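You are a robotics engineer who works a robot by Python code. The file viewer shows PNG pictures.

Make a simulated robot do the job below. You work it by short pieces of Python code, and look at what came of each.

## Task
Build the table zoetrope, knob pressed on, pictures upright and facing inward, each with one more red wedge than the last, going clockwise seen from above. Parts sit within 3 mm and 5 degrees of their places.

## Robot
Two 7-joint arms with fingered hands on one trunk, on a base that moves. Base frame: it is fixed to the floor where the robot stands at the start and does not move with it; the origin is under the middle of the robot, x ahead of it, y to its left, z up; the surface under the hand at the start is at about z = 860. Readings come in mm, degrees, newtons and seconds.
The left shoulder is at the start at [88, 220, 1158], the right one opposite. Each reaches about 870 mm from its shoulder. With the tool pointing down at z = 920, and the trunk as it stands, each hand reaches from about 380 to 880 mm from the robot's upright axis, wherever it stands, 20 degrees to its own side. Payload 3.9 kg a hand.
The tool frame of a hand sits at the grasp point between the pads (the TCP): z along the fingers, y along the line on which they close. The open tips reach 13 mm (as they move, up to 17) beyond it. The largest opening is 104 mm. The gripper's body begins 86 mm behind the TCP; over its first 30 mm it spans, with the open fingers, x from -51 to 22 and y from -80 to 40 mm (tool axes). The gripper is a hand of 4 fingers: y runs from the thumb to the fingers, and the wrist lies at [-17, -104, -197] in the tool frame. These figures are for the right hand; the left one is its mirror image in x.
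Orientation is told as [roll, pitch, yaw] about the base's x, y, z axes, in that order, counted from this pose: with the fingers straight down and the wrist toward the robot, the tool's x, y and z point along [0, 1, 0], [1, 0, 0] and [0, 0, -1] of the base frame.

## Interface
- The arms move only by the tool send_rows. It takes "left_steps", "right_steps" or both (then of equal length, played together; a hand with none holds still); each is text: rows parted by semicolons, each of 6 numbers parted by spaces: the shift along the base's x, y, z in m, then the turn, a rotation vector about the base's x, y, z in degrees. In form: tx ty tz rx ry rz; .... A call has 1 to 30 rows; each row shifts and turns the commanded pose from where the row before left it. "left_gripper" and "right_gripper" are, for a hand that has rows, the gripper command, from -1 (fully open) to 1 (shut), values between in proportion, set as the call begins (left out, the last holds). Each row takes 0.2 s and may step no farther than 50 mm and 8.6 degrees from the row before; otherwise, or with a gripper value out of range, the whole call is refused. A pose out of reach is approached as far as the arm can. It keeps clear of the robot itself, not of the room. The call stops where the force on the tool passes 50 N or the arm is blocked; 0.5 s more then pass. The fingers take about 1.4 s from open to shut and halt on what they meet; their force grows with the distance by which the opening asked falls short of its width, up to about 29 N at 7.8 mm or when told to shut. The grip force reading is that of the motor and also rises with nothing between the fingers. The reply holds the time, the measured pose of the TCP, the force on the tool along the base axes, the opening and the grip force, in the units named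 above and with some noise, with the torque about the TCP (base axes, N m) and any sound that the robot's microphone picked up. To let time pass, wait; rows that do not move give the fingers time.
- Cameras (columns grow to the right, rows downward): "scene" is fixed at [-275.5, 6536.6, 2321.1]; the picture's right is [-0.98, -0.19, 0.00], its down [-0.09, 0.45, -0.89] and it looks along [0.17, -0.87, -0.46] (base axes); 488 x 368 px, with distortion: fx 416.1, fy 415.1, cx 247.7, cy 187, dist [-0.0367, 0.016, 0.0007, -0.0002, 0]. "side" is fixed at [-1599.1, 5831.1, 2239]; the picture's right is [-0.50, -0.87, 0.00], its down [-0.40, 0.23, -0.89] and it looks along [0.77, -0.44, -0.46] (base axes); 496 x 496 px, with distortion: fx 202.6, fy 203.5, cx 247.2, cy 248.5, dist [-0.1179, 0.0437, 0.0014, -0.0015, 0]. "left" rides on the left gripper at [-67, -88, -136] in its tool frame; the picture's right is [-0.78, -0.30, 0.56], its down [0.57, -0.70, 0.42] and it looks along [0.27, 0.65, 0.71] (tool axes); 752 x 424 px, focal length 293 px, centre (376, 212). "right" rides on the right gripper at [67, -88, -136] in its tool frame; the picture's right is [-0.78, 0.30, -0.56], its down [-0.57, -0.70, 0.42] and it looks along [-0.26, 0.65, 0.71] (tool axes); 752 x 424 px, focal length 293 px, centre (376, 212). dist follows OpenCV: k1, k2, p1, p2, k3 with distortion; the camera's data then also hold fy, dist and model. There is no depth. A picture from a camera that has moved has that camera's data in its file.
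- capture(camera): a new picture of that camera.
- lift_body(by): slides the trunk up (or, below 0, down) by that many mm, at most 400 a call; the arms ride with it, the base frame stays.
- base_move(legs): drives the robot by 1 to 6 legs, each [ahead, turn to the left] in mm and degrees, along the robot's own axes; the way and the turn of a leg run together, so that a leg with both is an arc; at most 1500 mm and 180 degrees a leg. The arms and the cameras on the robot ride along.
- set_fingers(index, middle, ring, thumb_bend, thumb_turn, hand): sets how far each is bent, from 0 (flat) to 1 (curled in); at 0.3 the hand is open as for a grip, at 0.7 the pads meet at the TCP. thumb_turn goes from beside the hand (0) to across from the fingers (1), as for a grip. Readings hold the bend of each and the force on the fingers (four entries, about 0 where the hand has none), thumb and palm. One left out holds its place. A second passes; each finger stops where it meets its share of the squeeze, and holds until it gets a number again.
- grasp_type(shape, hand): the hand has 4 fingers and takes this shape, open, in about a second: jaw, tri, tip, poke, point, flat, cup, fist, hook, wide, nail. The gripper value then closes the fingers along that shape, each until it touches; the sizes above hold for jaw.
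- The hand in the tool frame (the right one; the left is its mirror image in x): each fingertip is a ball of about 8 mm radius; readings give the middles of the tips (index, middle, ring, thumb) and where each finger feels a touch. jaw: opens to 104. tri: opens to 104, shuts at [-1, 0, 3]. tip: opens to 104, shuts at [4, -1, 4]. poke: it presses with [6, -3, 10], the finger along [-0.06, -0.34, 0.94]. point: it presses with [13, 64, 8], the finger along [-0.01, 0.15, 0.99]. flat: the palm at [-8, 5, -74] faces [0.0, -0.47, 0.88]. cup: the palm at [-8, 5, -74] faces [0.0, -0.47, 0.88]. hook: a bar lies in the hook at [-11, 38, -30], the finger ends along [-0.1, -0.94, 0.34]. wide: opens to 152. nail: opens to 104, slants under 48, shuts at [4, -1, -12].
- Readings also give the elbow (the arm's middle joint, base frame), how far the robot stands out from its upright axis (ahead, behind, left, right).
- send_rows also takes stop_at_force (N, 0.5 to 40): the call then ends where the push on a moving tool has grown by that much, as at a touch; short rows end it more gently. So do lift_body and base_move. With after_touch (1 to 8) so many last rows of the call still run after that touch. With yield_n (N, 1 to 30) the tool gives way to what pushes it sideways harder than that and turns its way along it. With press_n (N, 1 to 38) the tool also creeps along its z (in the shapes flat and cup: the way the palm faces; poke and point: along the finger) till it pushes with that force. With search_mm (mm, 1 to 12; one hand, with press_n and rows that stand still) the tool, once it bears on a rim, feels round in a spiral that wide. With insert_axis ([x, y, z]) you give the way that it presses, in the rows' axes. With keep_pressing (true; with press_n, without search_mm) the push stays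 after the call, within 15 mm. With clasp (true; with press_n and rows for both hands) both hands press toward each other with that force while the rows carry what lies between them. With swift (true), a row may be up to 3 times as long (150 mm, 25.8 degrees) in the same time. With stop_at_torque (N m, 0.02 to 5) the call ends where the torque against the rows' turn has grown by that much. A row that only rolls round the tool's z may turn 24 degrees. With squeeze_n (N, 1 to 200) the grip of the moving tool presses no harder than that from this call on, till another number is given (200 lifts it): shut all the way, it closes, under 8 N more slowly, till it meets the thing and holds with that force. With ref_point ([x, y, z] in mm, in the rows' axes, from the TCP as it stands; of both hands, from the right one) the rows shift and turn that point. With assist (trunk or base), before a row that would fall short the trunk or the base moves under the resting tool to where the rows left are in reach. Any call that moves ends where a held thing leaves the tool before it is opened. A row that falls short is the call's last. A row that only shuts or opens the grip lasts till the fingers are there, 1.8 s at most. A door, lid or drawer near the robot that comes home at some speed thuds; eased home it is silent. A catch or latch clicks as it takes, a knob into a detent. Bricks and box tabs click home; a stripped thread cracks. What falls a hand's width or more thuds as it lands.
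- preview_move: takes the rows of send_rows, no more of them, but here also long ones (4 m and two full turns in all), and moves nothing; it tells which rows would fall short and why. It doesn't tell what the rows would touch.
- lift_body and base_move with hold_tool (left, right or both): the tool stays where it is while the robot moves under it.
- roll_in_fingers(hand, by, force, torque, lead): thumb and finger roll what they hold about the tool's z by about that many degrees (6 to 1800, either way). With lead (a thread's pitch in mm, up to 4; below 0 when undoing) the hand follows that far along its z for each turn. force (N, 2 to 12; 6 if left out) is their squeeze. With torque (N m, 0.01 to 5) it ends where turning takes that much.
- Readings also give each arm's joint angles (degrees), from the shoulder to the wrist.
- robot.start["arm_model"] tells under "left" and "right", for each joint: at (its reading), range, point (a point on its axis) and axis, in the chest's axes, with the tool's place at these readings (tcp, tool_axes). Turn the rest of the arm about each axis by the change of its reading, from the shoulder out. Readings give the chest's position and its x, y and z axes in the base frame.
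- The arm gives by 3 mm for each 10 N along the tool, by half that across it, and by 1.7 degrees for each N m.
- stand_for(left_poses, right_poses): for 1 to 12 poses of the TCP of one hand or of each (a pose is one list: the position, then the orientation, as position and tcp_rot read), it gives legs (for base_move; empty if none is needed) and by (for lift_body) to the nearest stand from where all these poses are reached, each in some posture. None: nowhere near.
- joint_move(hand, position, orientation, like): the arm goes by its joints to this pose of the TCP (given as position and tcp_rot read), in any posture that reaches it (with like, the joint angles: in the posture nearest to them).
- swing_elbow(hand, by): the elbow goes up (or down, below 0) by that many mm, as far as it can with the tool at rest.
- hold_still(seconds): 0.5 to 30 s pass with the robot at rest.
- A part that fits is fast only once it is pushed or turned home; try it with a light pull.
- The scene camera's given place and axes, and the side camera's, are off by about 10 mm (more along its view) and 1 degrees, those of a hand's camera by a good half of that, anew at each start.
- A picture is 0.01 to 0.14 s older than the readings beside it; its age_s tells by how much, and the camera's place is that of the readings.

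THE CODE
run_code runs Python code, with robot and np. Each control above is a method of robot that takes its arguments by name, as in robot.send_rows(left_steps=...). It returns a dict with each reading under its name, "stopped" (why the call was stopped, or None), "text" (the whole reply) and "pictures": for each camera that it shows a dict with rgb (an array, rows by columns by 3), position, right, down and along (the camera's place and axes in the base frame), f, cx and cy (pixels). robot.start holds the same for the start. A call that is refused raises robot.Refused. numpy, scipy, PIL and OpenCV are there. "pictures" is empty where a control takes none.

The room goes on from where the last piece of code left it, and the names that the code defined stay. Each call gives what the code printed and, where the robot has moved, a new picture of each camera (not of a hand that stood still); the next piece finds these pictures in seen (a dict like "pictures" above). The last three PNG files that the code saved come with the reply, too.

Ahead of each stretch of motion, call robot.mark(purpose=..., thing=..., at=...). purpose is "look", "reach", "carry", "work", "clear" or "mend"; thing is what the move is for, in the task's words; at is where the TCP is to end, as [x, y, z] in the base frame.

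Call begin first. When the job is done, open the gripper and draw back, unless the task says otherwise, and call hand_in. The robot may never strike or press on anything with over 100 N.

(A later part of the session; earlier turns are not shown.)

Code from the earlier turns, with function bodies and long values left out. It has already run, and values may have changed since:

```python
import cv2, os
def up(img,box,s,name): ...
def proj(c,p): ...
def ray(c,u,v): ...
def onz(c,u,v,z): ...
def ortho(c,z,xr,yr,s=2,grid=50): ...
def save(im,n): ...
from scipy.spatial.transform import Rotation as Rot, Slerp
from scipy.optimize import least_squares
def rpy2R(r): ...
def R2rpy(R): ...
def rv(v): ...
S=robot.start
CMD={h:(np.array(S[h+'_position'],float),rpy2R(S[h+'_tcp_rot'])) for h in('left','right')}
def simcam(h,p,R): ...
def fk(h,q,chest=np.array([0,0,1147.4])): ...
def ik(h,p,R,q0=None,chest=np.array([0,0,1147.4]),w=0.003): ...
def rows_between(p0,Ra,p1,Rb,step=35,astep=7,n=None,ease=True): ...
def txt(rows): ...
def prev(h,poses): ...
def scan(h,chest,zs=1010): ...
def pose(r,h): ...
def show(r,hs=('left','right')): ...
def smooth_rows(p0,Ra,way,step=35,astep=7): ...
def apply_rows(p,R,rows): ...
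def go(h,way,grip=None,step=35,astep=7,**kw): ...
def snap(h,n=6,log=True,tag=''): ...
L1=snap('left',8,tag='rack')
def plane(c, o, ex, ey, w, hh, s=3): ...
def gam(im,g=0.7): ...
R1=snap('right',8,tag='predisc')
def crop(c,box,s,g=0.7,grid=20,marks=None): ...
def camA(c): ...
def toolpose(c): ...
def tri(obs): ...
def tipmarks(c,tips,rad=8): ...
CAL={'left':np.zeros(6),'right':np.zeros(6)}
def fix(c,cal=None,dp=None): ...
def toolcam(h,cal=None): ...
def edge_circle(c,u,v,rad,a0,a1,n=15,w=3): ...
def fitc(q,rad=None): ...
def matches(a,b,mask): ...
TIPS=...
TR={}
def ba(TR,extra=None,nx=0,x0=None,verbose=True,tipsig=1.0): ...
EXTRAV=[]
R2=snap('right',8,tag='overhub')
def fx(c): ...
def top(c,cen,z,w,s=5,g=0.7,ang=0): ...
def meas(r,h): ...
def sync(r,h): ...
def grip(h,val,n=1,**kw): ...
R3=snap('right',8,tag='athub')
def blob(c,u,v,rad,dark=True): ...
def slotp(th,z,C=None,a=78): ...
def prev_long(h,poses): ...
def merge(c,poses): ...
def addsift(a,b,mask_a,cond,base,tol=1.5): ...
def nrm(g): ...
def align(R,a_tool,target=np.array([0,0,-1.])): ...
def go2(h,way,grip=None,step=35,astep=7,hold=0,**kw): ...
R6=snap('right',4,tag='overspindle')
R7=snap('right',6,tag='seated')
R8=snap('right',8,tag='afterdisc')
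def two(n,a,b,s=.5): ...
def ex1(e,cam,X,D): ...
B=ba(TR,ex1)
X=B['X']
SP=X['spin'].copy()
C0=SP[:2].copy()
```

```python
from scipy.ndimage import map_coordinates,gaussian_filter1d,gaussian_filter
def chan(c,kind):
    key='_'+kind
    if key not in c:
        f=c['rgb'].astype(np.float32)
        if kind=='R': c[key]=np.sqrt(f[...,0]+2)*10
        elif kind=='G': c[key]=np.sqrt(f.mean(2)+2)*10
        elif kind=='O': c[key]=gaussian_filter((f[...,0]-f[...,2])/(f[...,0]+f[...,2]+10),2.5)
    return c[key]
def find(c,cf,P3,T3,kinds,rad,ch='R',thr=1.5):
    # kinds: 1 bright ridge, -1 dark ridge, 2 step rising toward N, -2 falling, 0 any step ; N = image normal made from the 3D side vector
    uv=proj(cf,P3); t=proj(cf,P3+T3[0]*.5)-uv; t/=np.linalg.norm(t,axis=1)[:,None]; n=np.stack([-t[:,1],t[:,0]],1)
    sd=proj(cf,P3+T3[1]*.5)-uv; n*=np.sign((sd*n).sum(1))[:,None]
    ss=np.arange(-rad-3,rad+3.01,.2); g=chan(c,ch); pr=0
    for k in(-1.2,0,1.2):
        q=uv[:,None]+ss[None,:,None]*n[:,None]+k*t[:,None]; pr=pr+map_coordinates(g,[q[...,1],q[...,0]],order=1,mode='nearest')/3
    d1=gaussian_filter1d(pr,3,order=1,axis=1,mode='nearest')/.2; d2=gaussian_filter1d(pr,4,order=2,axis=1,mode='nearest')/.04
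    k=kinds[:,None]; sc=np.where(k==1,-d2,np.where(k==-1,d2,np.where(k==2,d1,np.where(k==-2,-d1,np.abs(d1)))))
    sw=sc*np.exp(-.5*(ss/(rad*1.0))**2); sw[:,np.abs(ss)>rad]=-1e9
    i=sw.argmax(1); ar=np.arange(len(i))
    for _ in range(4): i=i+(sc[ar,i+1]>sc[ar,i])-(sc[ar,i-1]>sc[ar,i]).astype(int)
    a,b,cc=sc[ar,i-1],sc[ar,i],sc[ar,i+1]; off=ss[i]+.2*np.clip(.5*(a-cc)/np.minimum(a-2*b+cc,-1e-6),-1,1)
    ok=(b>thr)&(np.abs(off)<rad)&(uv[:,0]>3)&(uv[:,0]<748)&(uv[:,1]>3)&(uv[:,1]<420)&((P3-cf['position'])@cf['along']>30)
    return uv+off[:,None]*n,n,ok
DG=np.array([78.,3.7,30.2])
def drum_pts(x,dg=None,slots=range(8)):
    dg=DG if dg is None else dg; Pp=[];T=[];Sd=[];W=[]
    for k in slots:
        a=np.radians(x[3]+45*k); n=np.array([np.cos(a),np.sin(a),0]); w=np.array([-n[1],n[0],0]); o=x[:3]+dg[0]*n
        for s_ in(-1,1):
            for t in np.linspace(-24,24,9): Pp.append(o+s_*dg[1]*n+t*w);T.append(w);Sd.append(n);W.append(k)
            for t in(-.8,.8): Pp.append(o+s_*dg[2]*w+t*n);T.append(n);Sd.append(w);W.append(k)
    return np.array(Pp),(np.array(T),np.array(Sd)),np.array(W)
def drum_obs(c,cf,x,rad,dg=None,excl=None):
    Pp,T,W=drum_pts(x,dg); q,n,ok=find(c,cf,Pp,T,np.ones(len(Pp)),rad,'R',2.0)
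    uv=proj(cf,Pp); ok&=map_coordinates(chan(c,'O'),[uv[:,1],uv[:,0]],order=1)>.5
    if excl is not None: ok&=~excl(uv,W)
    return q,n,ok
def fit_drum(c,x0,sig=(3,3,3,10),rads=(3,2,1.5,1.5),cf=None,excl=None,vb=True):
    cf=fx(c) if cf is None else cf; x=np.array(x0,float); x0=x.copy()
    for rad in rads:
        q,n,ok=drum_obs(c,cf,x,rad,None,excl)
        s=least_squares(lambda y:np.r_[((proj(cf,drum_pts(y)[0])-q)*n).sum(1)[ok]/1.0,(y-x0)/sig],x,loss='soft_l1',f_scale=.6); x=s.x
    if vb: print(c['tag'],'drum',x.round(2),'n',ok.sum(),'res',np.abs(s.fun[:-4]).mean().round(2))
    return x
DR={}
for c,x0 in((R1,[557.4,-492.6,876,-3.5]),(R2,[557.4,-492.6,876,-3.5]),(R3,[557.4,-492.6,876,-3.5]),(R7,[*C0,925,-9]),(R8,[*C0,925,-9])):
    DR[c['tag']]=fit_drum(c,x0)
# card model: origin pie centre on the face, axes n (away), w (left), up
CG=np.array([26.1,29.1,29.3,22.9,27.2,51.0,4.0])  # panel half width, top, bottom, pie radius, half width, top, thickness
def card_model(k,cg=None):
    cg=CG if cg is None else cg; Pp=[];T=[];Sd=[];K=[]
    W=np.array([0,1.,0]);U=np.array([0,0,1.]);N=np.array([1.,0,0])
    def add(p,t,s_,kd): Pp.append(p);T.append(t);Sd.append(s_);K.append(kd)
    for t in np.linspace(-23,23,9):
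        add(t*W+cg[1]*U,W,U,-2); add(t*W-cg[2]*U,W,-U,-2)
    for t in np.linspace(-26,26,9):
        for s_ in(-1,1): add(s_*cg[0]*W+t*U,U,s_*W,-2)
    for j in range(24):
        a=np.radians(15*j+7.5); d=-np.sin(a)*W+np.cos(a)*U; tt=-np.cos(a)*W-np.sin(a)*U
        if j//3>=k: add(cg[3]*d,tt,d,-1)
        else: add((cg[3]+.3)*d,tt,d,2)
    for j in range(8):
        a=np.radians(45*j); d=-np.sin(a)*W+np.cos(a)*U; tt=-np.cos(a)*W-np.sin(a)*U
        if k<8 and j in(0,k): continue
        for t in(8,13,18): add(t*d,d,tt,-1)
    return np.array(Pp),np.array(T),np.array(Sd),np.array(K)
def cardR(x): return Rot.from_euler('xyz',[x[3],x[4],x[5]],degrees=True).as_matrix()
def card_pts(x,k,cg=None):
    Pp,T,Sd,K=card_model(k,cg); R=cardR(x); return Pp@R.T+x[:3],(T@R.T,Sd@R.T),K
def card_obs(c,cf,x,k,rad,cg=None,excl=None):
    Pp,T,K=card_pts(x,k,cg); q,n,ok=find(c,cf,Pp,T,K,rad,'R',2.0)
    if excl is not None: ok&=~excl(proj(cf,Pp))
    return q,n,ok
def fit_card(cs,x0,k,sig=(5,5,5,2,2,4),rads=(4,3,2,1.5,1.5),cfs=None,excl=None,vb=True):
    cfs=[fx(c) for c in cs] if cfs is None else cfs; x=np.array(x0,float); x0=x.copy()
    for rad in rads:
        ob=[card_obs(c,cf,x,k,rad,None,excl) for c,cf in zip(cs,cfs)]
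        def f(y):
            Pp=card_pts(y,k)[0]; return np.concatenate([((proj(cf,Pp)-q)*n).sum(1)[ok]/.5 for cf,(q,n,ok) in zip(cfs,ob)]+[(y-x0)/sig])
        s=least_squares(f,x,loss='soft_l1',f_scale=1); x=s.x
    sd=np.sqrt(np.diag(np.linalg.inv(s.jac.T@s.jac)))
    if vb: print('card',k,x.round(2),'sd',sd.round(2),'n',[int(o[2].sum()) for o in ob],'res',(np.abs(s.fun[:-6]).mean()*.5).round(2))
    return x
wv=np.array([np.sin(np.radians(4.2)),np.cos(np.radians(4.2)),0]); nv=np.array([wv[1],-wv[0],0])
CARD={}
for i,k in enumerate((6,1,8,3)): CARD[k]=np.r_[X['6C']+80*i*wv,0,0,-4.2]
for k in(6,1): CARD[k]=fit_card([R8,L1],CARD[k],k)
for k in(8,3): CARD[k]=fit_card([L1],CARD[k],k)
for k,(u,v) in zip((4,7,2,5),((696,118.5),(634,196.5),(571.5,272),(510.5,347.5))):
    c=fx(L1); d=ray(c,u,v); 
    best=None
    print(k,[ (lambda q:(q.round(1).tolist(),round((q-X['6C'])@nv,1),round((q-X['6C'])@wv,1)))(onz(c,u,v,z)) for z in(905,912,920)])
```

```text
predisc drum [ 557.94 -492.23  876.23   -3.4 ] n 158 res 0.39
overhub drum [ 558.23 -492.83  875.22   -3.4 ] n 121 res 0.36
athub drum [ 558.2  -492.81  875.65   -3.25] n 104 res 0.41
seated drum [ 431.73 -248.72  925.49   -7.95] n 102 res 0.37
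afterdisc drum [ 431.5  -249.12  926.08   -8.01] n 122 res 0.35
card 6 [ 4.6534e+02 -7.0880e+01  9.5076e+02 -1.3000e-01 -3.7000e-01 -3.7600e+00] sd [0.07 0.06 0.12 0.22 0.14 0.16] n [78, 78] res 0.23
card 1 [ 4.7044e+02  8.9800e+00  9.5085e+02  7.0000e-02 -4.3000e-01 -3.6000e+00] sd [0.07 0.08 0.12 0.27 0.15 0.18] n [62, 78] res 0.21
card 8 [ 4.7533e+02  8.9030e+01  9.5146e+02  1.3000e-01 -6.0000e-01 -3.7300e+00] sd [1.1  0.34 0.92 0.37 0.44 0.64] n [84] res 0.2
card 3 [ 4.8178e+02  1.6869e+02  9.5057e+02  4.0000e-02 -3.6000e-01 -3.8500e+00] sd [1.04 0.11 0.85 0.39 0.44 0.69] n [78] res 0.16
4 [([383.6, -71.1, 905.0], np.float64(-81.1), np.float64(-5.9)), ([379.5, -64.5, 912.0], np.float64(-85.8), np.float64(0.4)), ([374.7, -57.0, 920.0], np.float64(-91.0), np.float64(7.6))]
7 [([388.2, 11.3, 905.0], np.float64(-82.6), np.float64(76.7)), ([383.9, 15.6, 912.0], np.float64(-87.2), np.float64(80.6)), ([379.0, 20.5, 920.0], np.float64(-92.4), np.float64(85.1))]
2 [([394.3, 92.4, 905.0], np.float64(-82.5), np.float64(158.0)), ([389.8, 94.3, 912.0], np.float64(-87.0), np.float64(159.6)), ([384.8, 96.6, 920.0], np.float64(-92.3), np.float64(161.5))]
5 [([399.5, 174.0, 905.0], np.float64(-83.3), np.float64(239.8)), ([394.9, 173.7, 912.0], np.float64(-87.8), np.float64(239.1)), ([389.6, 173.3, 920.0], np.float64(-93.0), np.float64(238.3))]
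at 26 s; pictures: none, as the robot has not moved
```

```python
wv=np.array([np.sin(np.radians(3.65)),np.cos(np.radians(3.65)),0]); nv=np.array([wv[1],-wv[0],0])
for i,k in enumerate((4,7,2,5)):
    CARD[k]=fit_card([L1],np.r_[CARD[6][:3]+80*i*wv-86.5*nv+[0,0,-39.5],0,0,-3.65],k,sig=(3,3,1,2,2,2))
OBJ={}  # name -> dict(kind,k,x,views)
OBJ['drumT']=dict(kind='drum',x=DR['overhub'].copy(),views=[R1,R2,R3])
OBJ['drumS0']=dict(kind='drum',x=DR['afterdisc'].copy(),views=[R8],seated=True)
OBJ['drumS1']=dict(kind='drum',x=DR['seated'].copy(),views=[R7],seated=True)
for k in CARD: OBJ['c%d'%k]=dict(kind='card',k=k,x=CARD[k].copy(),views=[L1],rack=True)
OBJ['c6']['views']+=[R8,R6]; OBJ['c1']['views']+=[R8]
RIDX={6:(0,0),1:(0,1),8:(0,2),3:(0,3),4:(1,0),7:(1,1),2:(1,2),5:(1,3)}
RACK=np.array([*CARD[6][:3],-3.65,80,86.5,39.5]); ZS=925.8
def rackpos(k,rk=None):
    rk=RACK if rk is None else rk; a=np.radians(rk[3]); n=np.array([np.cos(a),np.sin(a),0]); w=np.array([-n[1],n[0],0]); r_,i=RIDX[k]
    return rk[:3]+rk[4]*i*w-r_*(rk[5]*n+[0,0,rk[6]])
def joint(verbose=True):
    global DG,CG,RACK,B,EXTRAV,ZS,SP,C0
    names=list(OBJ); obs={}
    EXTRAV=[v for o in OBJ.values() for v in o['views']]
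    for n in names:
        o=OBJ[n]
        for v in o['views']:
            cf=fx(v)
            if o['kind']=='drum':
                xv=fit_drum(v,o['x'],vb=False,excl=v.get('dexcl')); obs[n,id(v)]=drum_obs(v,cf,xv,1.5,None,v.get('dexcl'))
            else:
                xv=fit_card([v],o['x'],o['k'],sig=(1.5,1.5,1.5,.5,.5,.5),vb=False,excl=v.get('cexcl')); obs[n,id(v)]=card_obs(v,cf,xv,o['k'],1.5,None,v.get('cexcl'))
    x0=np.r_[DG,CG[:4],RACK,ZS,np.concatenate([OBJ[n]['x'] for n in names])]
    def split(e):
        d={};i=15
        for n in names: m=len(OBJ[n]['x']); d[n]=e[i:i+m]; i+=m
        return e[:3],np.r_[e[3:7],CG[4:]],e[7:14],e[14],d
    def extra(e,cam,X,D):
        dg,cg,rk,zs,d=split(e); res=[ex1(None,cam,X,D)]
        for n in names:
            o=OBJ[n]; y=d[n]
            Pp=drum_pts(y,dg)[0] if o['kind']=='drum' else card_pts(y,o['k'],cg)[0]
            for v in o['views']:
                q,nn,ok=obs[n,id(v)]; e_=((proj(cam(v),Pp)-q)*nn).sum(1)[ok]; res.append(e_/(1.5 if o['kind']=='drum' else .7)); D[n,v['tag']]=(int(ok.sum()),round(float(np.abs(e_).mean()),2) if ok.any() else 0)
            if o.get('seated'): res+= [(y[:2]-X['spin'][:2])/.3,[(y[2]-zs)/.3]]
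            if n=='drumT': res.append((y[:2]-X['hub0'][:2])/.2)
            if o.get('rack'): res+=[(y[:3]-rackpos(o['k'],rk))/[.3,.4,.1],(y[3:]-[0,0,rk[3]])/[.2,.6,.3]]
        return np.concatenate(res)
    B=ba(TR,extra,x0=x0,verbose=False); CAL.update(B['cal'])
    DG,CG,RACK,ZS,d=split(B['ex'])
    for n in names: OBJ[n]['x']=d[n].copy()
    SP=B['X']['spin'].copy(); C0=SP[:2].copy()
    if verbose:
        np.set_printoptions(suppress=True,linewidth=160)
        print('cal',{h:CAL[h].round(2) for h in CAL},B['D']['tipright']); print('DG',DG.round(2),'CG',CG.round(2),'RACK',RACK.round(2),'ZS',round(ZS,2),'SP',SP.round(2),'hub0',B['X']['hub0'].round(2))
        for n in names: print(n,d[n].round(2),[(v['tag'],B['D'][n,v['tag']]) for v in OBJ[n]['views']])
import time; t0=time.time(); joint(); print(time.time()-t0)
```

```text
card 4 [ 3.8020e+02 -6.4940e+01  9.1105e+02 -2.6000e-01 -4.1000e-01 -3.8900e+00] sd [0.47 0.73 0.79 0.33 0.19 0.19] n [78] res 0.23
card 7 [ 3.8491e+02  1.5340e+01  9.1188e+02 -5.0000e-01 -4.9000e-01 -4.0700e+00] sd [0.52 0.51 0.84 0.31 0.2  0.24] n [78] res 0.2
card 2 [ 3.9007e+02  9.4770e+01  9.1210e+02 -3.0000e-02 -5.5000e-01 -3.7400e+00] sd [0.48 0.22 0.76 0.31 0.2  0.31] n [78] res 0.15
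card 5 [ 3.9540e+02  1.7416e+02  9.1194e+02  4.0000e-02 -4.3000e-01 -3.7500e+00] sd [0.46 0.08 0.7  0.3  0.21 0.32] n [78] res 0.17
cal {'left': array([-0.56, -1.03,  3.44, -0.04, -0.22, -0.24]), 'right': array([ 0.78,  2.73,  2.46, -0.61,  0.13, -0.43])} [[-0.3, 0.3], [-0.1, 0.8], [-0.6, 0.4], [0.6, -0.5], [0.4, -0.3]]
DG [78.13  3.65 30.03] CG [26.08 28.65 28.72 23.1  27.2  51.    4.  ] RACK [465.31 -70.46 951.14  -3.77  79.81  85.26  39.78] ZS 925.7 SP [ 431.36 -248.79  962.94] hub0 [ 557.61 -492.87  901.57]
drumT [ 558.11 -492.66  875.53   -3.44] [('predisc', (158, 0.37)), ('overhub', (121, 0.36)), ('athub', (104, 0.42))]
drumS0 [ 431.44 -248.83  925.77   -8.1 ] [('afterdisc', (122, 0.33))]
drumS1 [ 431.47 -248.74  925.63   -8.06] [('seated', (103, 0.34))]
c6 [465.28 -70.57 951.13  -0.06  -0.12  -3.8 ] [('rack', (78, 0.17)), ('afterdisc', (78, 0.12)), ('overspindle', (36, 0.15))]
c1 [470.5    9.15 951.14  -0.02  -0.2   -3.76] [('rack', (78, 0.15)), ('afterdisc', (62, 0.12))]
c8 [475.82  88.82 951.14   0.04   0.05  -3.75] [('rack', (84, 0.1))]
c3 [481.12 168.51 951.14   0.     0.01  -3.81] [('rack', (78, 0.11))]
c4 [380.3  -64.77 911.35   0.    -0.12  -3.72] [('rack', (78, 0.17))]
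c7 [385.48  14.87 911.36  -0.04  -0.04  -3.86] [('rack', (78, 0.11))]
c2 [390.73  94.43 911.36   0.01  -0.13  -3.73] [('rack', (78, 0.12))]
c5 [395.91 173.99 911.35  -0.01  -0.03  -3.75] [('rack', (78, 0.08))]
138.93707942962646
at 26 s; pictures: none, as the robot has not moved
```

```python
def graspPose(k,dz=0):
    x=OBJ['c%d'%k]['x'] if k not in CARDN else CARDN[k]; R=cardR([0,0,0,0,0,x[5]])
    return x[:3]+R@[2.0,1.5,51-9+dz], rpy2R((0,0,x[5]))
CARDN={}
def spline_rows(p0,Ra,way,step=35,astep=7,maxn=28):
    # polyline with rounded corners and eased ends; way = [(pos,yaw-or-R)]
    return smooth_rows(p0,Ra,way,step,astep)
g,Rg=graspPose(1); print(g)
robot.mark(purpose='reach',thing='picture with 1 red wedge',at=[float(v) for v in g.round()])
rr=smooth_rows(*CMD['right'],[(g+[-4,-30,55],Rg),(g+[0,0,32],Rg)],step=32)+[np.zeros(6)]
n=len(rr)
ll=rows_between(*CMD['left'],np.array([410,420,1120.]),rpy2R((0,-10,-10)),n=n-1)+[np.zeros(6)]
r=robot.send_rows(left_steps=txt(ll),right_steps=txt(rr)); show(r)
CMD['right']=apply_rows(*CMD['right'],rr); CMD['left']=apply_rows(*CMD['left'],ll)
V=snap('right',6,tag='pre1'); merge(V,[r['right_position']]); print(toolpose(V)[0],CMD['right'][0])
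L2=snap('left',6,tag='parked'); merge(L2,[r['left_position']])
save(crop(V,(200,150,460,424),4,0.6,marks=proj(fx(V),card_pts(OBJ['c1']['x'],1)[0])),'a.png')
```

```text
[472.5948072   10.51798803 993.14412539]
t 28.0 stopped None
left [410.2, 416.9, 1120.6] [0.0, -10.3, -10.3] F [-0.1, -0.2, -0.4] T [-0.01, 0.02, 0.0] open 103.8 gf 0.2 q [-66.6, 82.2, 27.7, 131.0, 39.9, -15.9, 37.4]
right [472.7, 10.5, 1024.6] [0.0, -0.2, -3.8] F [0.1, -1.1, 0.2] T [-0.02, -0.01, 0.0] open 32.5 gf 0.1 q [11.7, 11.7, -53.4, 106.7, -16.5, -85.5, 61.3]
[ 472.92627434   10.02772355 1024.57120968] [ 472.5948072    10.51798803 1025.14412539]
at 28 s; pictures: scene, right, left, side, a.png
```

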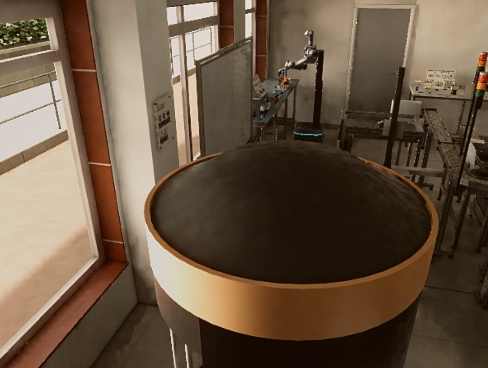

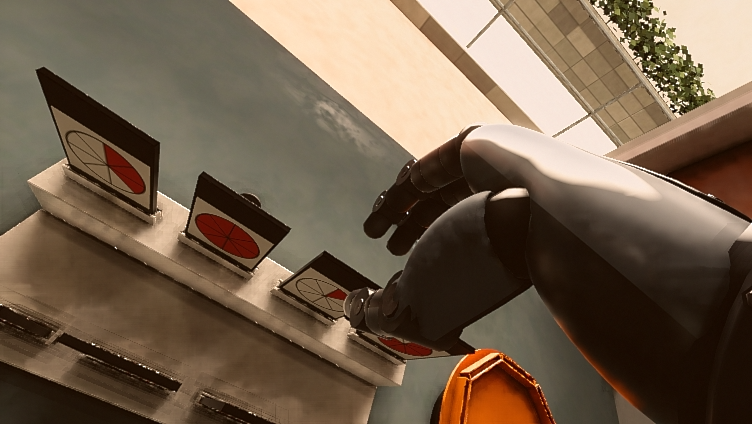

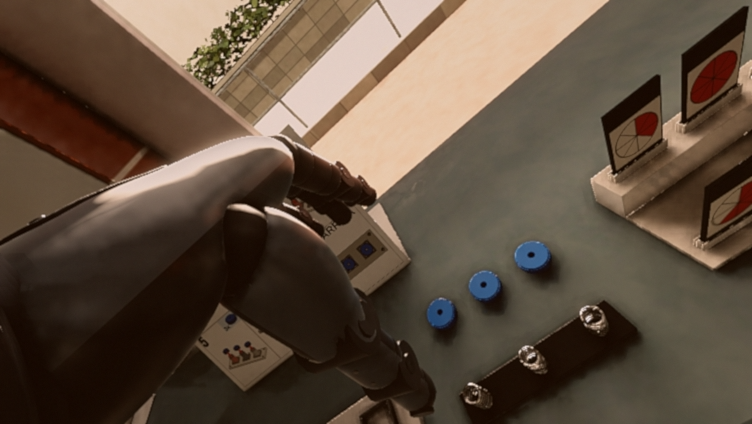

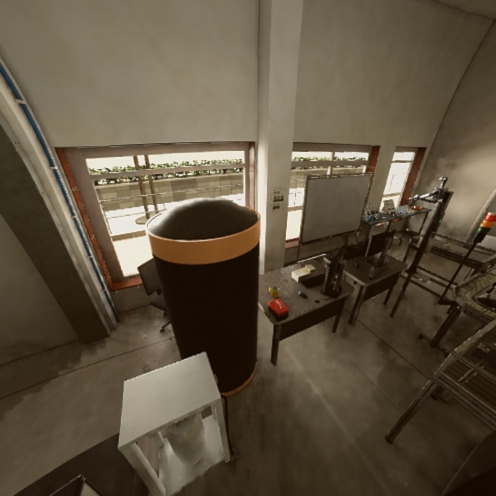

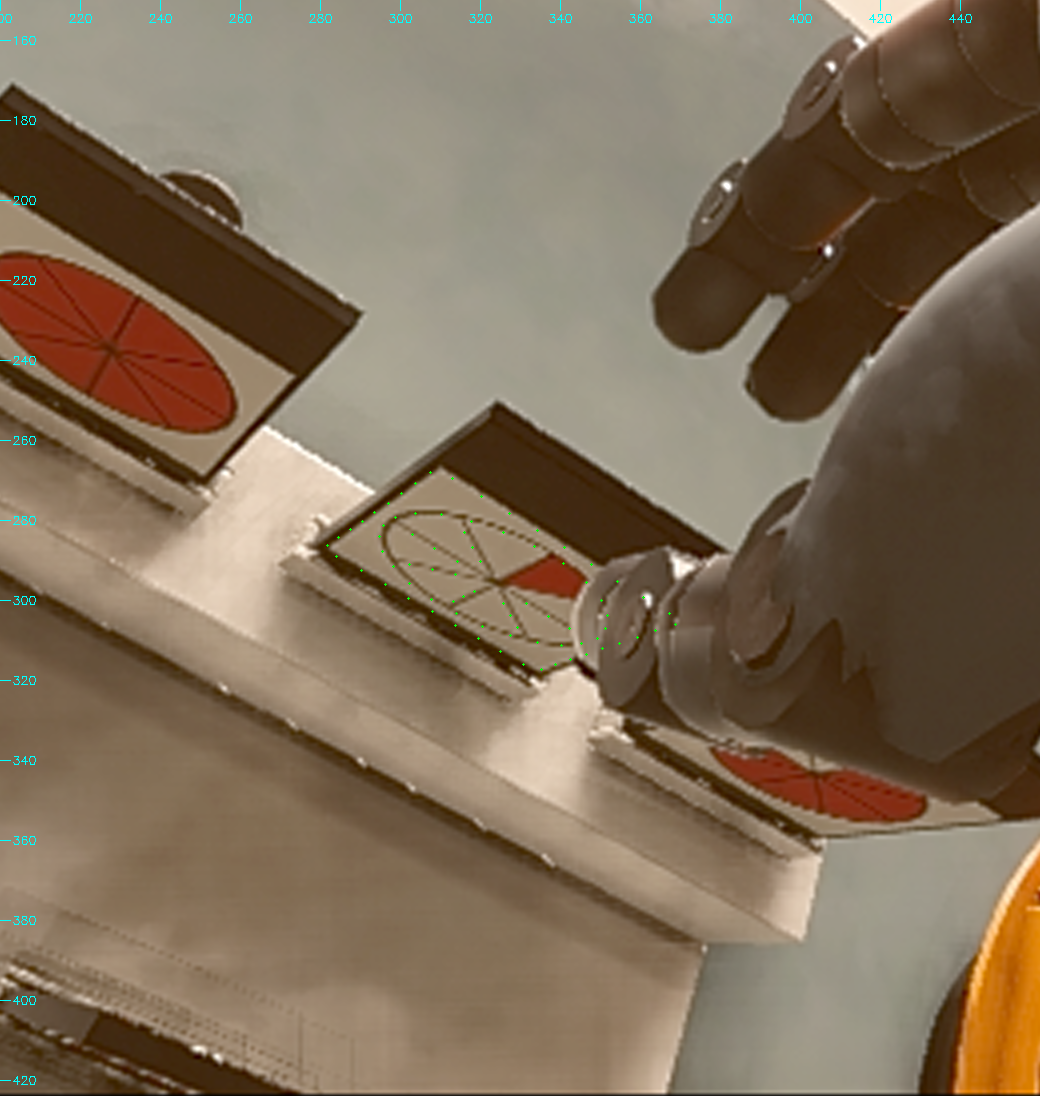

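```python
hm=np.zeros((424,752),np.uint8)
cv2.fillPoly(hm,[np.array([(341,305),(347,290),(365,284),(380,285),(400,266),(410,235),(440,205),(752,150),(752,424),(600,424),(530,300),(460,352),(440,354),(390,342),(352,331)])],1)
def mkexcl(m):
    def f(uv,W=None): return map_coordinates(m.astype(np.float32),[uv[:,1],uv[:,0]],order=0,mode='nearest')>.5
    return f
V['cexcl']=mkexcl(hm); Vpre1=V
for k in(1,8,3): x=fit_card([V],OBJ['c%d'%k]['x'],k,sig=(3,3,.3,.5,.5,1),excl=V['cexcl']); OBJ['c%d'%k]['views'].append(V)
r=go2('right',[(g,Rg)],step=12,hold=1)
r=grip('right',1,n=1,squeeze_n=16); print(r['right_touch'])
```

```text
card 1 [470.98   8.49 951.17  -0.22  -0.09  -3.86] sd [0.13 0.13 0.3  0.31 0.17 0.26] n [61] res 0.1
card 8 [476.1   88.41 951.44  -0.16  -0.02  -3.79] sd [0.16 0.07 0.38 0.22 0.14 0.22] n [84] res 0.14
card 3 [481.52 168.15 951.12  -0.11  -0.17  -3.77] sd [0.13 0.13 0.28 0.23 0.12 0.13] n [78] res 0.09
t 28.9 stopped None
right [472.7, 9.6, 991.8] [0.0, -0.2, -3.8] F [-0.7, 0.3, 0.6] T [0.02, 0.01, 0.02] open 32.5 gf 0.1 q [10.4, 12.2, -54.3, 102.3, -17.7, -80.5, 63.5]
t 30.6 stopped None
right [472.8, 9.7, 992.0] [0.0, -0.2, -3.8] F [0.1, -0.4, -0.1] T [-0.01, 0.04, 0.03] open 0.1 gf 15.9 q [10.4, 12.2, -54.3, 102.3, -17.6, -80.5, 63.4]
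[[6.7, 6.8, 3.9], [-11.3, 7.3, 3.9], [-30.9, -7.0, -55.3], [0.5, -8.9, 3.0]] [4.4, 5.7, 0.0, 0.0, 9.7, 0.1]
[[7.0, 1.4, 3.9], [-10.7, 1.5, 4.3], None, [0.4, -2.9, 3.6]]
at 31 s; pictures: scene, right, side
```

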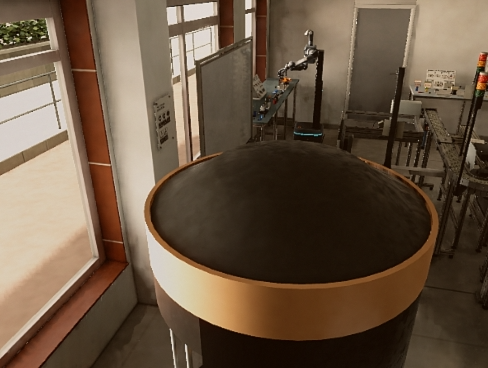

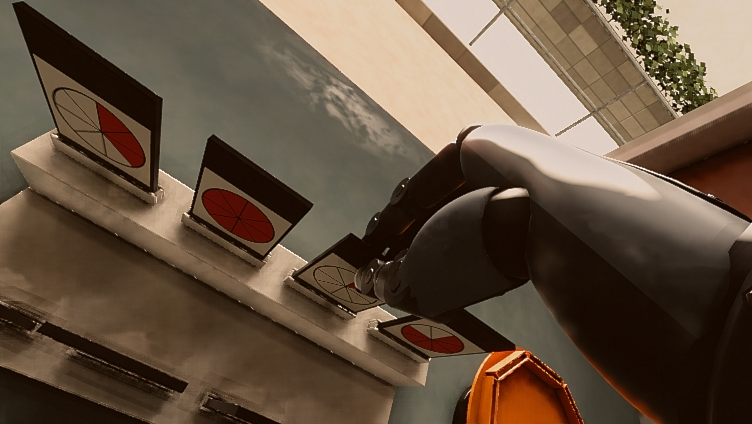

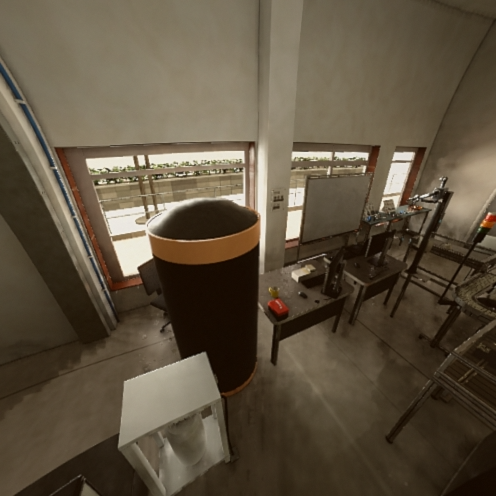

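```python
Vg1=snap('right',6,tag='grip1'); merge(Vg1,[r['right_position'],[472.7,9.6,991.8]])
def Ry_(yaw,tilt=None):
    R=rpy2R((0,0,yaw)); return R if tilt is None else R@tilt
YAW={'right':-3.76}
def flow(p0,R0_,yaw0,way,Rend=None,vmax=42,amax=8.0,rnd=30):
    # way: list of (pos,yaw); corners rounded, ends eased; tilt blends from start to end
    pts=[np.r_[p0,yaw0]]+[np.r_[np.array(a,float),y] for a,y in way]
    wgt=np.array([1,1,1,vmax/amax]); met=lambda d:max(np.linalg.norm(d[:3]),abs(d[3])*wgt[3])
    dense=[pts[0]]
    for i in range(1,len(pts)-1):
        a,b,c=pts[i-1],pts[i],pts[i+1]; la,lc=met(b-a),met(c-b); q=min(rnd,la*.45,lc*.45)
        A=b+(a-b)*q/la; Cc=b+(c-b)*q/lc
        for t in np.linspace(0,1,9): dense.append((1-t)**2*A+2*t*(1-t)*b+t*t*Cc)
    dense.append(pts[-1]); dense=np.array(dense)
    s=np.r_[0,np.cumsum([met(d) for d in np.diff(dense,axis=0)])]; L=s[-1]
    for n in range(1,200):
        prof=np.minimum(np.minimum((np.arange(n)+.8)/3.2,(np.arange(n)[::-1]+.6)/3.2),1.0)
        if prof.sum()*vmax>=L: break
    ss=np.cumsum(prof)/prof.sum()*L
    Q=np.stack([np.interp(ss,s,dense[:,j]) for j in range(4)],1)
    T0=Rot.from_matrix(Ry_(yaw0).T@R0_).as_rotvec(); T1=np.zeros(3) if Rend is None else Rot.from_matrix(Ry_(pts[-1][3]).T@Rend).as_rotvec()
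    rows=[];p,R=np.array(p0,float),R0_
    for q,sv in zip(Q,ss):
        u=np.clip((sv/L-.15)/.7,0,1); Rn=Ry_(q[3],Rot.from_rotvec(T0+(T1-T0)*u).as_matrix())
        rows.append(np.r_[(q[:3]-p)/1000,np.degrees(Rot.from_matrix(Rn@R.T).as_rotvec())]); p,R=q[:3],Rn
    return rows
def fly(way,Rend=None,grip=None,hold=1,h='right',pv=False,**kw):
    rows=flow(*CMD[h],YAW[h],way,Rend,**kw)+[np.zeros(6)]*hold
    if pv:
        rs=rows
        while len(rs)>30: rs=[ (lambda a,b:np.r_[a[:3]+b[:3],np.degrees((Rot.from_rotvec(np.radians(b[3:]))*Rot.from_rotvec(np.radians(a[3:]))).as_rotvec())])(rs[i],rs[i+1]) if i+1<len(rs) else rs[i] for i in range(0,len(rs),2)]
        print(len(rows),'rows:',robot.preview_move(**{h+'_steps':txt(rs)})['text'].split('\n')[0]); return
    for i in range(0,len(rows),30):
        part=rows[i:i+30]; a={h+'_steps':txt(part)}
        if grip is not None and i==0: a[h+'_gripper']=grip
        r=robot.send_rows(**a); CMD[h]=apply_rows(*CMD[h],part)
        if r['stopped']: print('STOPPED',r['stopped']); CMD[h]=pose(r,h); break
    YAW[h]=way[-1][1]; show(r,(h,)); print('cmd',CMD[h][0].round(1),R2rpy(CMD[h][1]).round(1),r[h+'_finger forces'])
    if 'sound' in r['text'] : print([l for l in r['text'].split('\n') if 'sound' in l])
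    return r
TH=-8.08
def slotTCP(th,z):
    a=np.radians(th); n=np.array([np.cos(a),np.sin(a)]); w=np.array([-n[1],n[0]]); return np.r_[C0+(DG[0]+.75)*n+1.0*w,z]
t_=slotTCP(TH,1028); p=CMD['right'][0]
robot.mark(purpose='carry',thing='picture with 1 red wedge',at=[float(v) for v in slotTCP(TH,1001).round()])
way=[(p+[0,0,70],YAW['right']),(p+[8,-25,118],YAW['right']),(np.r_[t_[:2]+[-8,110],1110],-7),(t_+[0,0,35],TH),(t_,TH)]
fly(way,pv=True)
r=fly(way,hold=2)
V=snap('right',8,tag='over1'); merge(V,[r['right_position']]); print(r['right_touch'])
save(crop(V,(200,190,430,424),4.5,0.6),'a.png')
```

```text
14 rows: every row is in reach
t 33.8 stopped None
right [508.1, -259.5, 1028.9] [-0.1, 0.2, -8.4] F [-0.4, 0.3, -0.1] T [-0.04, 0.02, 0.03] open 0.1 gf 15.8 q [-3.9, 32.4, -20.5, 118.2, 5.8, -71.5, 40.5]
cmd [ 509.6 -258.9 1028. ] [ 0.   0.  -8.1] [7.8, 7.1, 0.0, 0.0, 15.0, 0.0]
[[8.0, 1.5, 3.9], [-11.2, 0.5, 3.9], None, [0.5, -2.8, 3.1]]
at 34 s; pictures: scene, right, side, a.png
```

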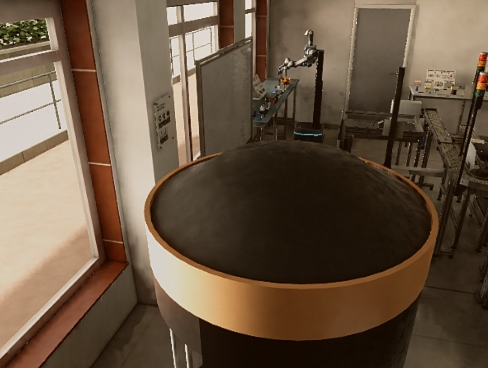

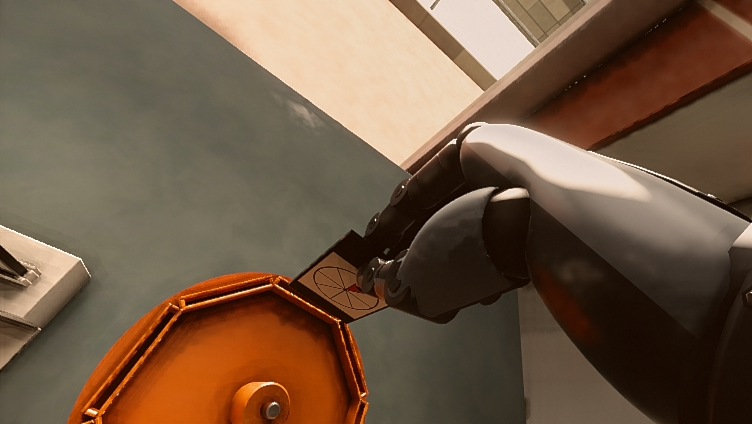

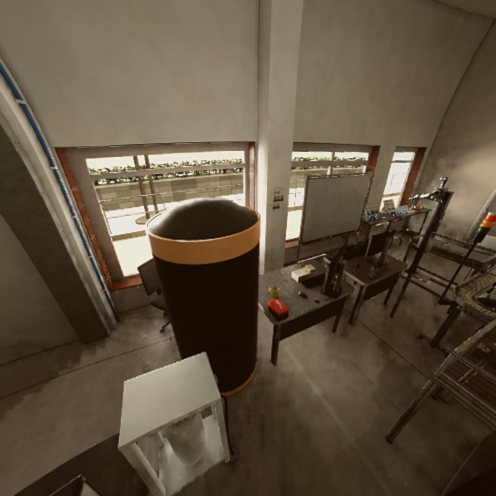

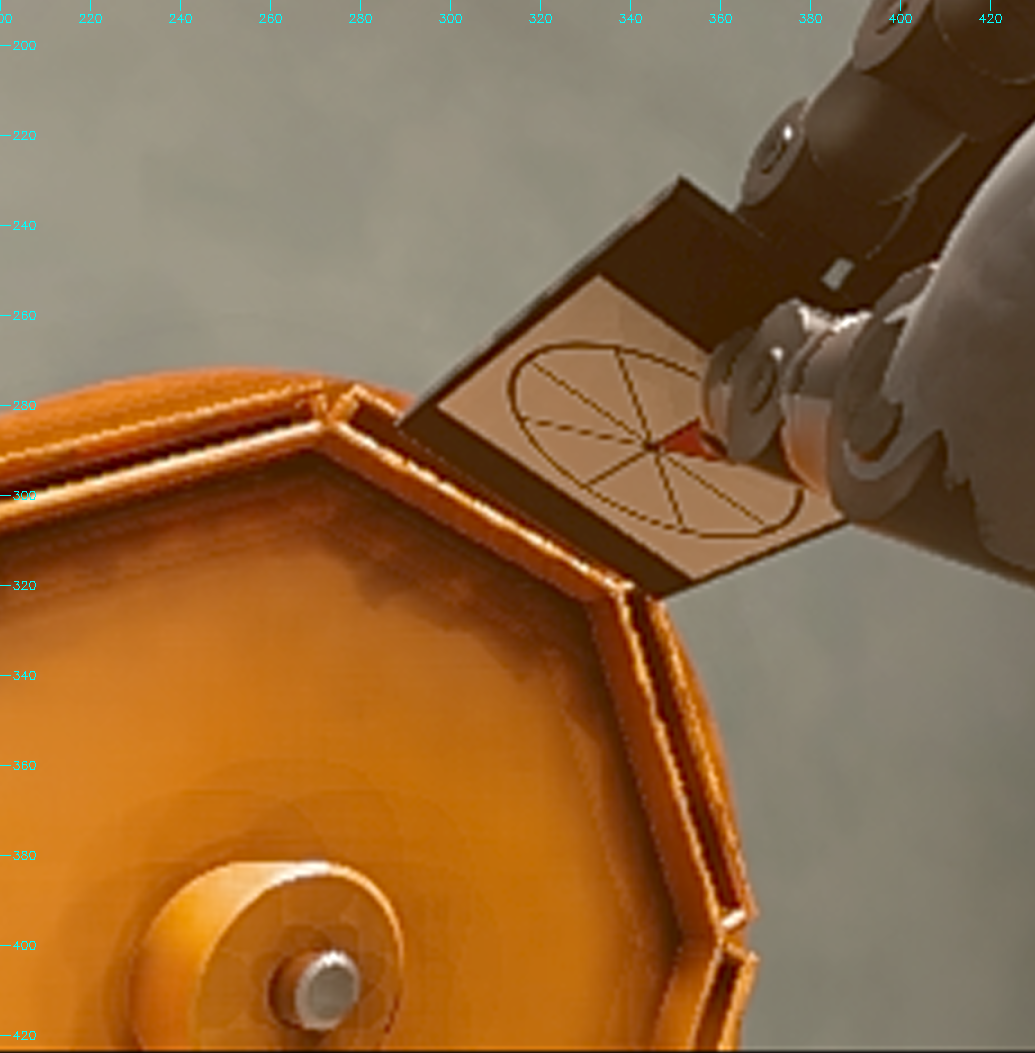

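```python
hm2=np.zeros((424,752),np.uint8)
cv2.fillPoly(hm2,[np.array([(353,280),(355,266),(366,258),(378,253),(400,250),(410,225),(440,200),(752,150),(752,424),(600,424),(530,300),(450,328),(388,310),(376,299),(358,295)])],1)
EXH=mkexcl(hm2)
def x2T(x): return x[:3].copy(),cardR(x)
def T2x(p,R): return np.r_[p,Rot.from_matrix(R).as_euler('xyz',degrees=True)]
def inhand(c,x):
    p,R=toolpose(c); return R.T@(x[:3]-p),R.T@cardR(x)
def fit_held(c,k,hand0,rads=(7,5,4,3,2,1.5,1.5),vb=True):
    # unknowns: shift and turn of the card about the pinch, in the tool frame
    t0,Q0=hand0; tcam=toolcam('right'); piv=np.array([-1,-.75,3.5]); y=np.zeros(6); sig=np.array([1,.4,.5,8,3,3])
    Pm,Tm,Sm,K=card_model(k)
    def tf(y): Q=rv(y[3:]); return piv+y[:3]+Q@(t0-piv),Q@Q0
    best=None
    for tilt in(-6,-3,0,3,6):
        y=np.array([0,0,0,tilt,0,0.])
        for rad in rads[2:]:
            t,Q=tf(y); Pp=Pm@Q.T+t; q,n,ok=find(c,tcam,Pp,(Tm@Q.T,Sm@Q.T),K,rad,'R',2.0); ok&=~EXH(proj(tcam,Pp))
            def f(z): t,Q=tf(z); return np.r_[((proj(tcam,Pm@Q.T+t)-q)*n).sum(1)[ok]/.4,z/sig]
            s=least_squares(f,y,loss='soft_l1',f_scale=1); y=s.x
        sc=(np.abs(s.fun[:-6])<1).sum()
        if best is None or sc>best[0]: best=(sc,y,ok.sum(),np.abs(s.fun[:-6]).mean()*.4)
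    y=best[1]; t,Q=tf(y)
    if vb: print('held',k,'change',y.round(2),'inliers',best[0],'/',best[2],'res',round(best[3],2),'centre in tool',t.round(2))
    return t,Q
Vover1=V
h0=inhand(Vg1,OBJ['c1']['x']); print(h0[0].round(2))
hg=fit_held(Vg1,1,h0); hv=fit_held(V,1,h0)
def cardpoly(c,hv,hb=46):
    t,Q=hv; q=np.array([[0,27.5,52],[4,27.5,52],[4,-27.5,52],[0,-27.5,-hb],[0,27.5,-hb],[4,27.5,-hb],[4,-27.5,-hb]])@Q.T+t
    m=hm2.copy(); cv2.fillConvexPoly(m,cv2.convexHull(proj(toolcam('right'),q).round().astype(np.int32)),1); return cv2.dilate(m,np.ones((3,3),np.uint8))
V['dexcl']=mkexcl(cardpoly(V,hv))
xd=fit_drum(V,[*C0,ZS,TH],sig=(2,2,.3,5),excl=V['dexcl'])
t,Q=hv; tcam=toolcam('right')
mk_=[proj(tcam,card_model(1)[0]@Q.T+t),proj(fx(V),drum_pts(xd)[0])]
for hb in(43,45,47): print(hb,proj(tcam,np.array([[0,27.2,-hb],[0,-27.2,-hb]])@Q.T+t).round(1).tolist())
save(crop(V,(260,220,400,340),8,0.6,10,marks=np.vstack(mk_)),'a.png')
```

```text
[-0.99 -2.36 40.93]
held 1 change [-0.67 -0.71  0.03 -1.06 -0.14  0.54] inliers 60 / 61 res 0.13 centre in tool [-1.74 -2.38 40.98]
held 1 change [-0.48 -0.7  -0.42  2.4  -1.85  3.88] inliers 62 / 64 res 0.11 centre in tool [-2.52 -4.66 40.39]
over1 drum [ 431.32 -248.63  926.36   -8.21] n 76 res 0.4
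43 [[289.1, 285.1], [346.1, 323.2]]
45 [[288.2, 285.9], [344.9, 323.7]]
47 [[287.3, 286.6], [343.7, 324.2]]
at 34 s; pictures: a.png
```

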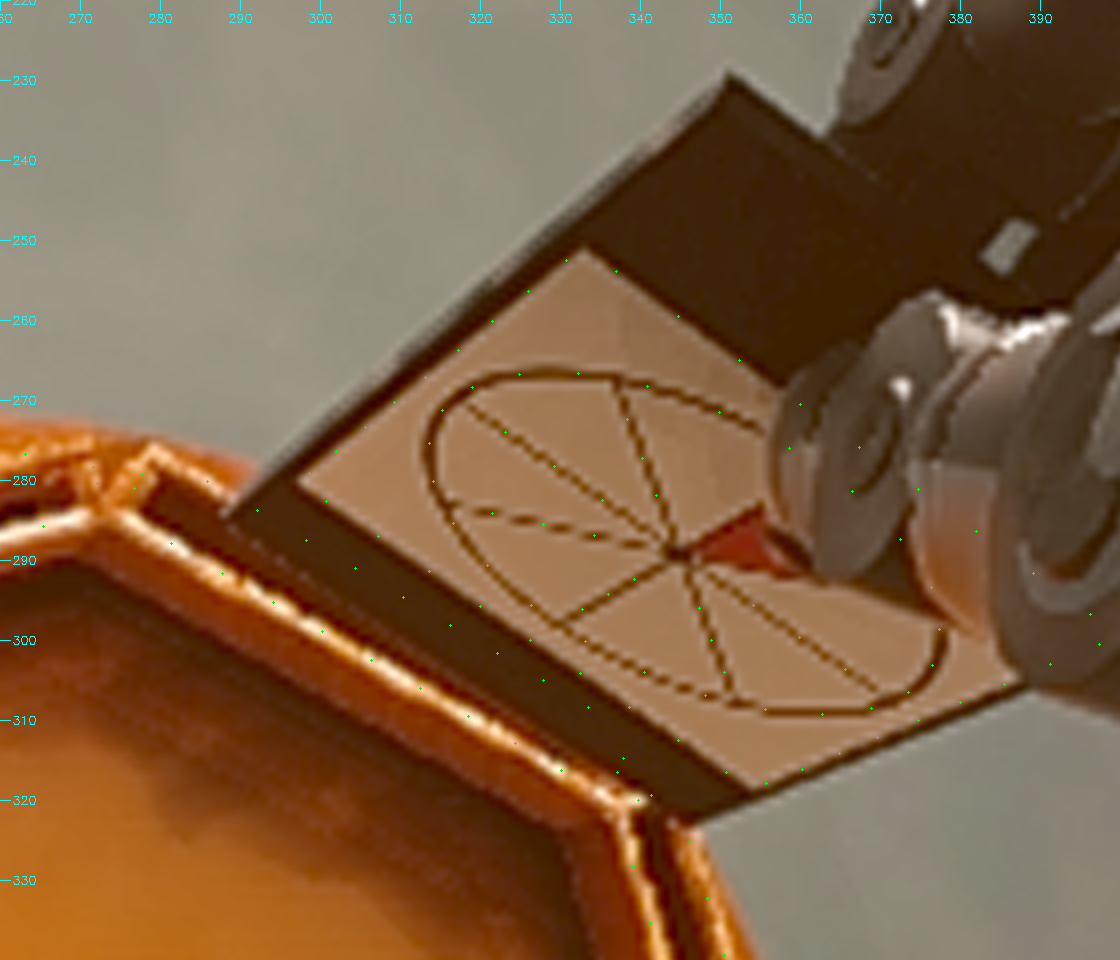

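```python
HB=44.0
def slot_frame(xd,th):
    j=round((th-xd[3])/45); a=xd[3]+45*j; R=cardR([0,0,0,0,0,a]); return np.r_[xd[:2],ZS]+R@[DG[0],0,0],R,a
def want(hv,xd,th,gap):
    o,Rs,a=slot_frame(xd,th); t,Q=hv; Rtool=Rs@Q.T
    centre=o+Rs@[-2,0,HB+gap]; return centre-Rtool@t,Rtool,a
def err(c,hv,xd,th):
    p,R=toolpose(c); o,Rs,a=slot_frame(xd,th); t,Q=hv
    b=p+R@(t+Q@[2,0,-HB]); e=Rs.T@(b-o); rot=np.degrees(Rot.from_matrix(Rs.T@R@Q).as_rotvec())
    print('slot %.2f: foot out %.2f, left %.2f, up %.2f; turn about (out,left,up)'%(a,*e),rot.round(2)); return e,rot
def correct(c,hv,xd,th,gap,n=3,hold=1):
    p,R=toolpose(c); pw,Rw,a=want(hv,xd,th,gap)
    rows=rows_between(p,R,pw,Rw,n=n)+[np.zeros(6)]*hold
    r=robot.send_rows(right_steps=txt(rows)); CMD['right']=apply_rows(*CMD['right'],rows); show(r,('right',)); return r
def look(k,r,h0,xd0,th,tag):
    V=snap('right',8,tag=tag); merge(V,[r['right_position']])
    hv=fit_held(V,k,h0); V['dexcl']=mkexcl(np.maximum(cardpoly(V,hv),placed_mask(V)))
    xd=fit_drum(V,xd0,sig=(1.5,1.5,.2,5),excl=V['dexcl']); e=err(V,hv,xd,th)
    t,Q=hv; tcam=toolcam('right')
    save(crop(V,(230,200,420,400),5.5,0.6,20,marks=np.vstack([proj(tcam,card_model(k)[0]@Q.T+t),proj(fx(V),drum_pts(xd)[0])])),'a.png')
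    return V,hv,xd
PLACED={}  # card -> slot angle
def placed_mask(V):
    m=np.zeros((424,752),np.uint8); cf=fx(V)
    for k,a in PLACED.items():
        Rs=cardR([0,0,0,0,0,a]); q=np.array([[DG[0]+i,j,z] for i in(-3,3) for j in(-28,28) for z in(0,85)])@Rs.T+np.r_[C0,ZS]
        if ((q-cf['position'])@cf['along']).min()>10: cv2.fillConvexPoly(m,cv2.convexHull(proj(cf,q).round().astype(np.int32)),1)
    return m
err(V,hv,xd,TH)
r=correct(V,hv,xd,TH,4)
V,hv,xd=look(1,r,h0,np.r_[C0,ZS,xd[3]],TH,'near1')
```

```text
slot -8.21: foot out -5.47, left -4.16, up 18.90; turn about (out,left,up) [-1.91  2.52 -3.97]
t 34.8 stopped None
right [513.7, -258.4, 1011.6] [1.7, -2.6, -4.4] F [0.6, -0.2, -1.1] T [0.02, 0.02, -0.01] open 0.1 gf 15.8 q [-6.0, 33.0, -20.5, 116.3, 6.9, -63.1, 37.8]
held 1 change [-0.48 -0.69 -0.38  2.47 -1.91  3.96] inliers 63 / 64 res 0.11 centre in tool [-2.55 -4.7  40.42]
near1 drum [ 431.72 -249.6   925.93   -8.15] n 72 res 0.44
slot -8.15: foot out 2.47, left 0.75, up 1.47; turn about (out,left,up) [-0.21  0.15 -0.1 ]
at 35 s; pictures: scene, right, side, a.png
```

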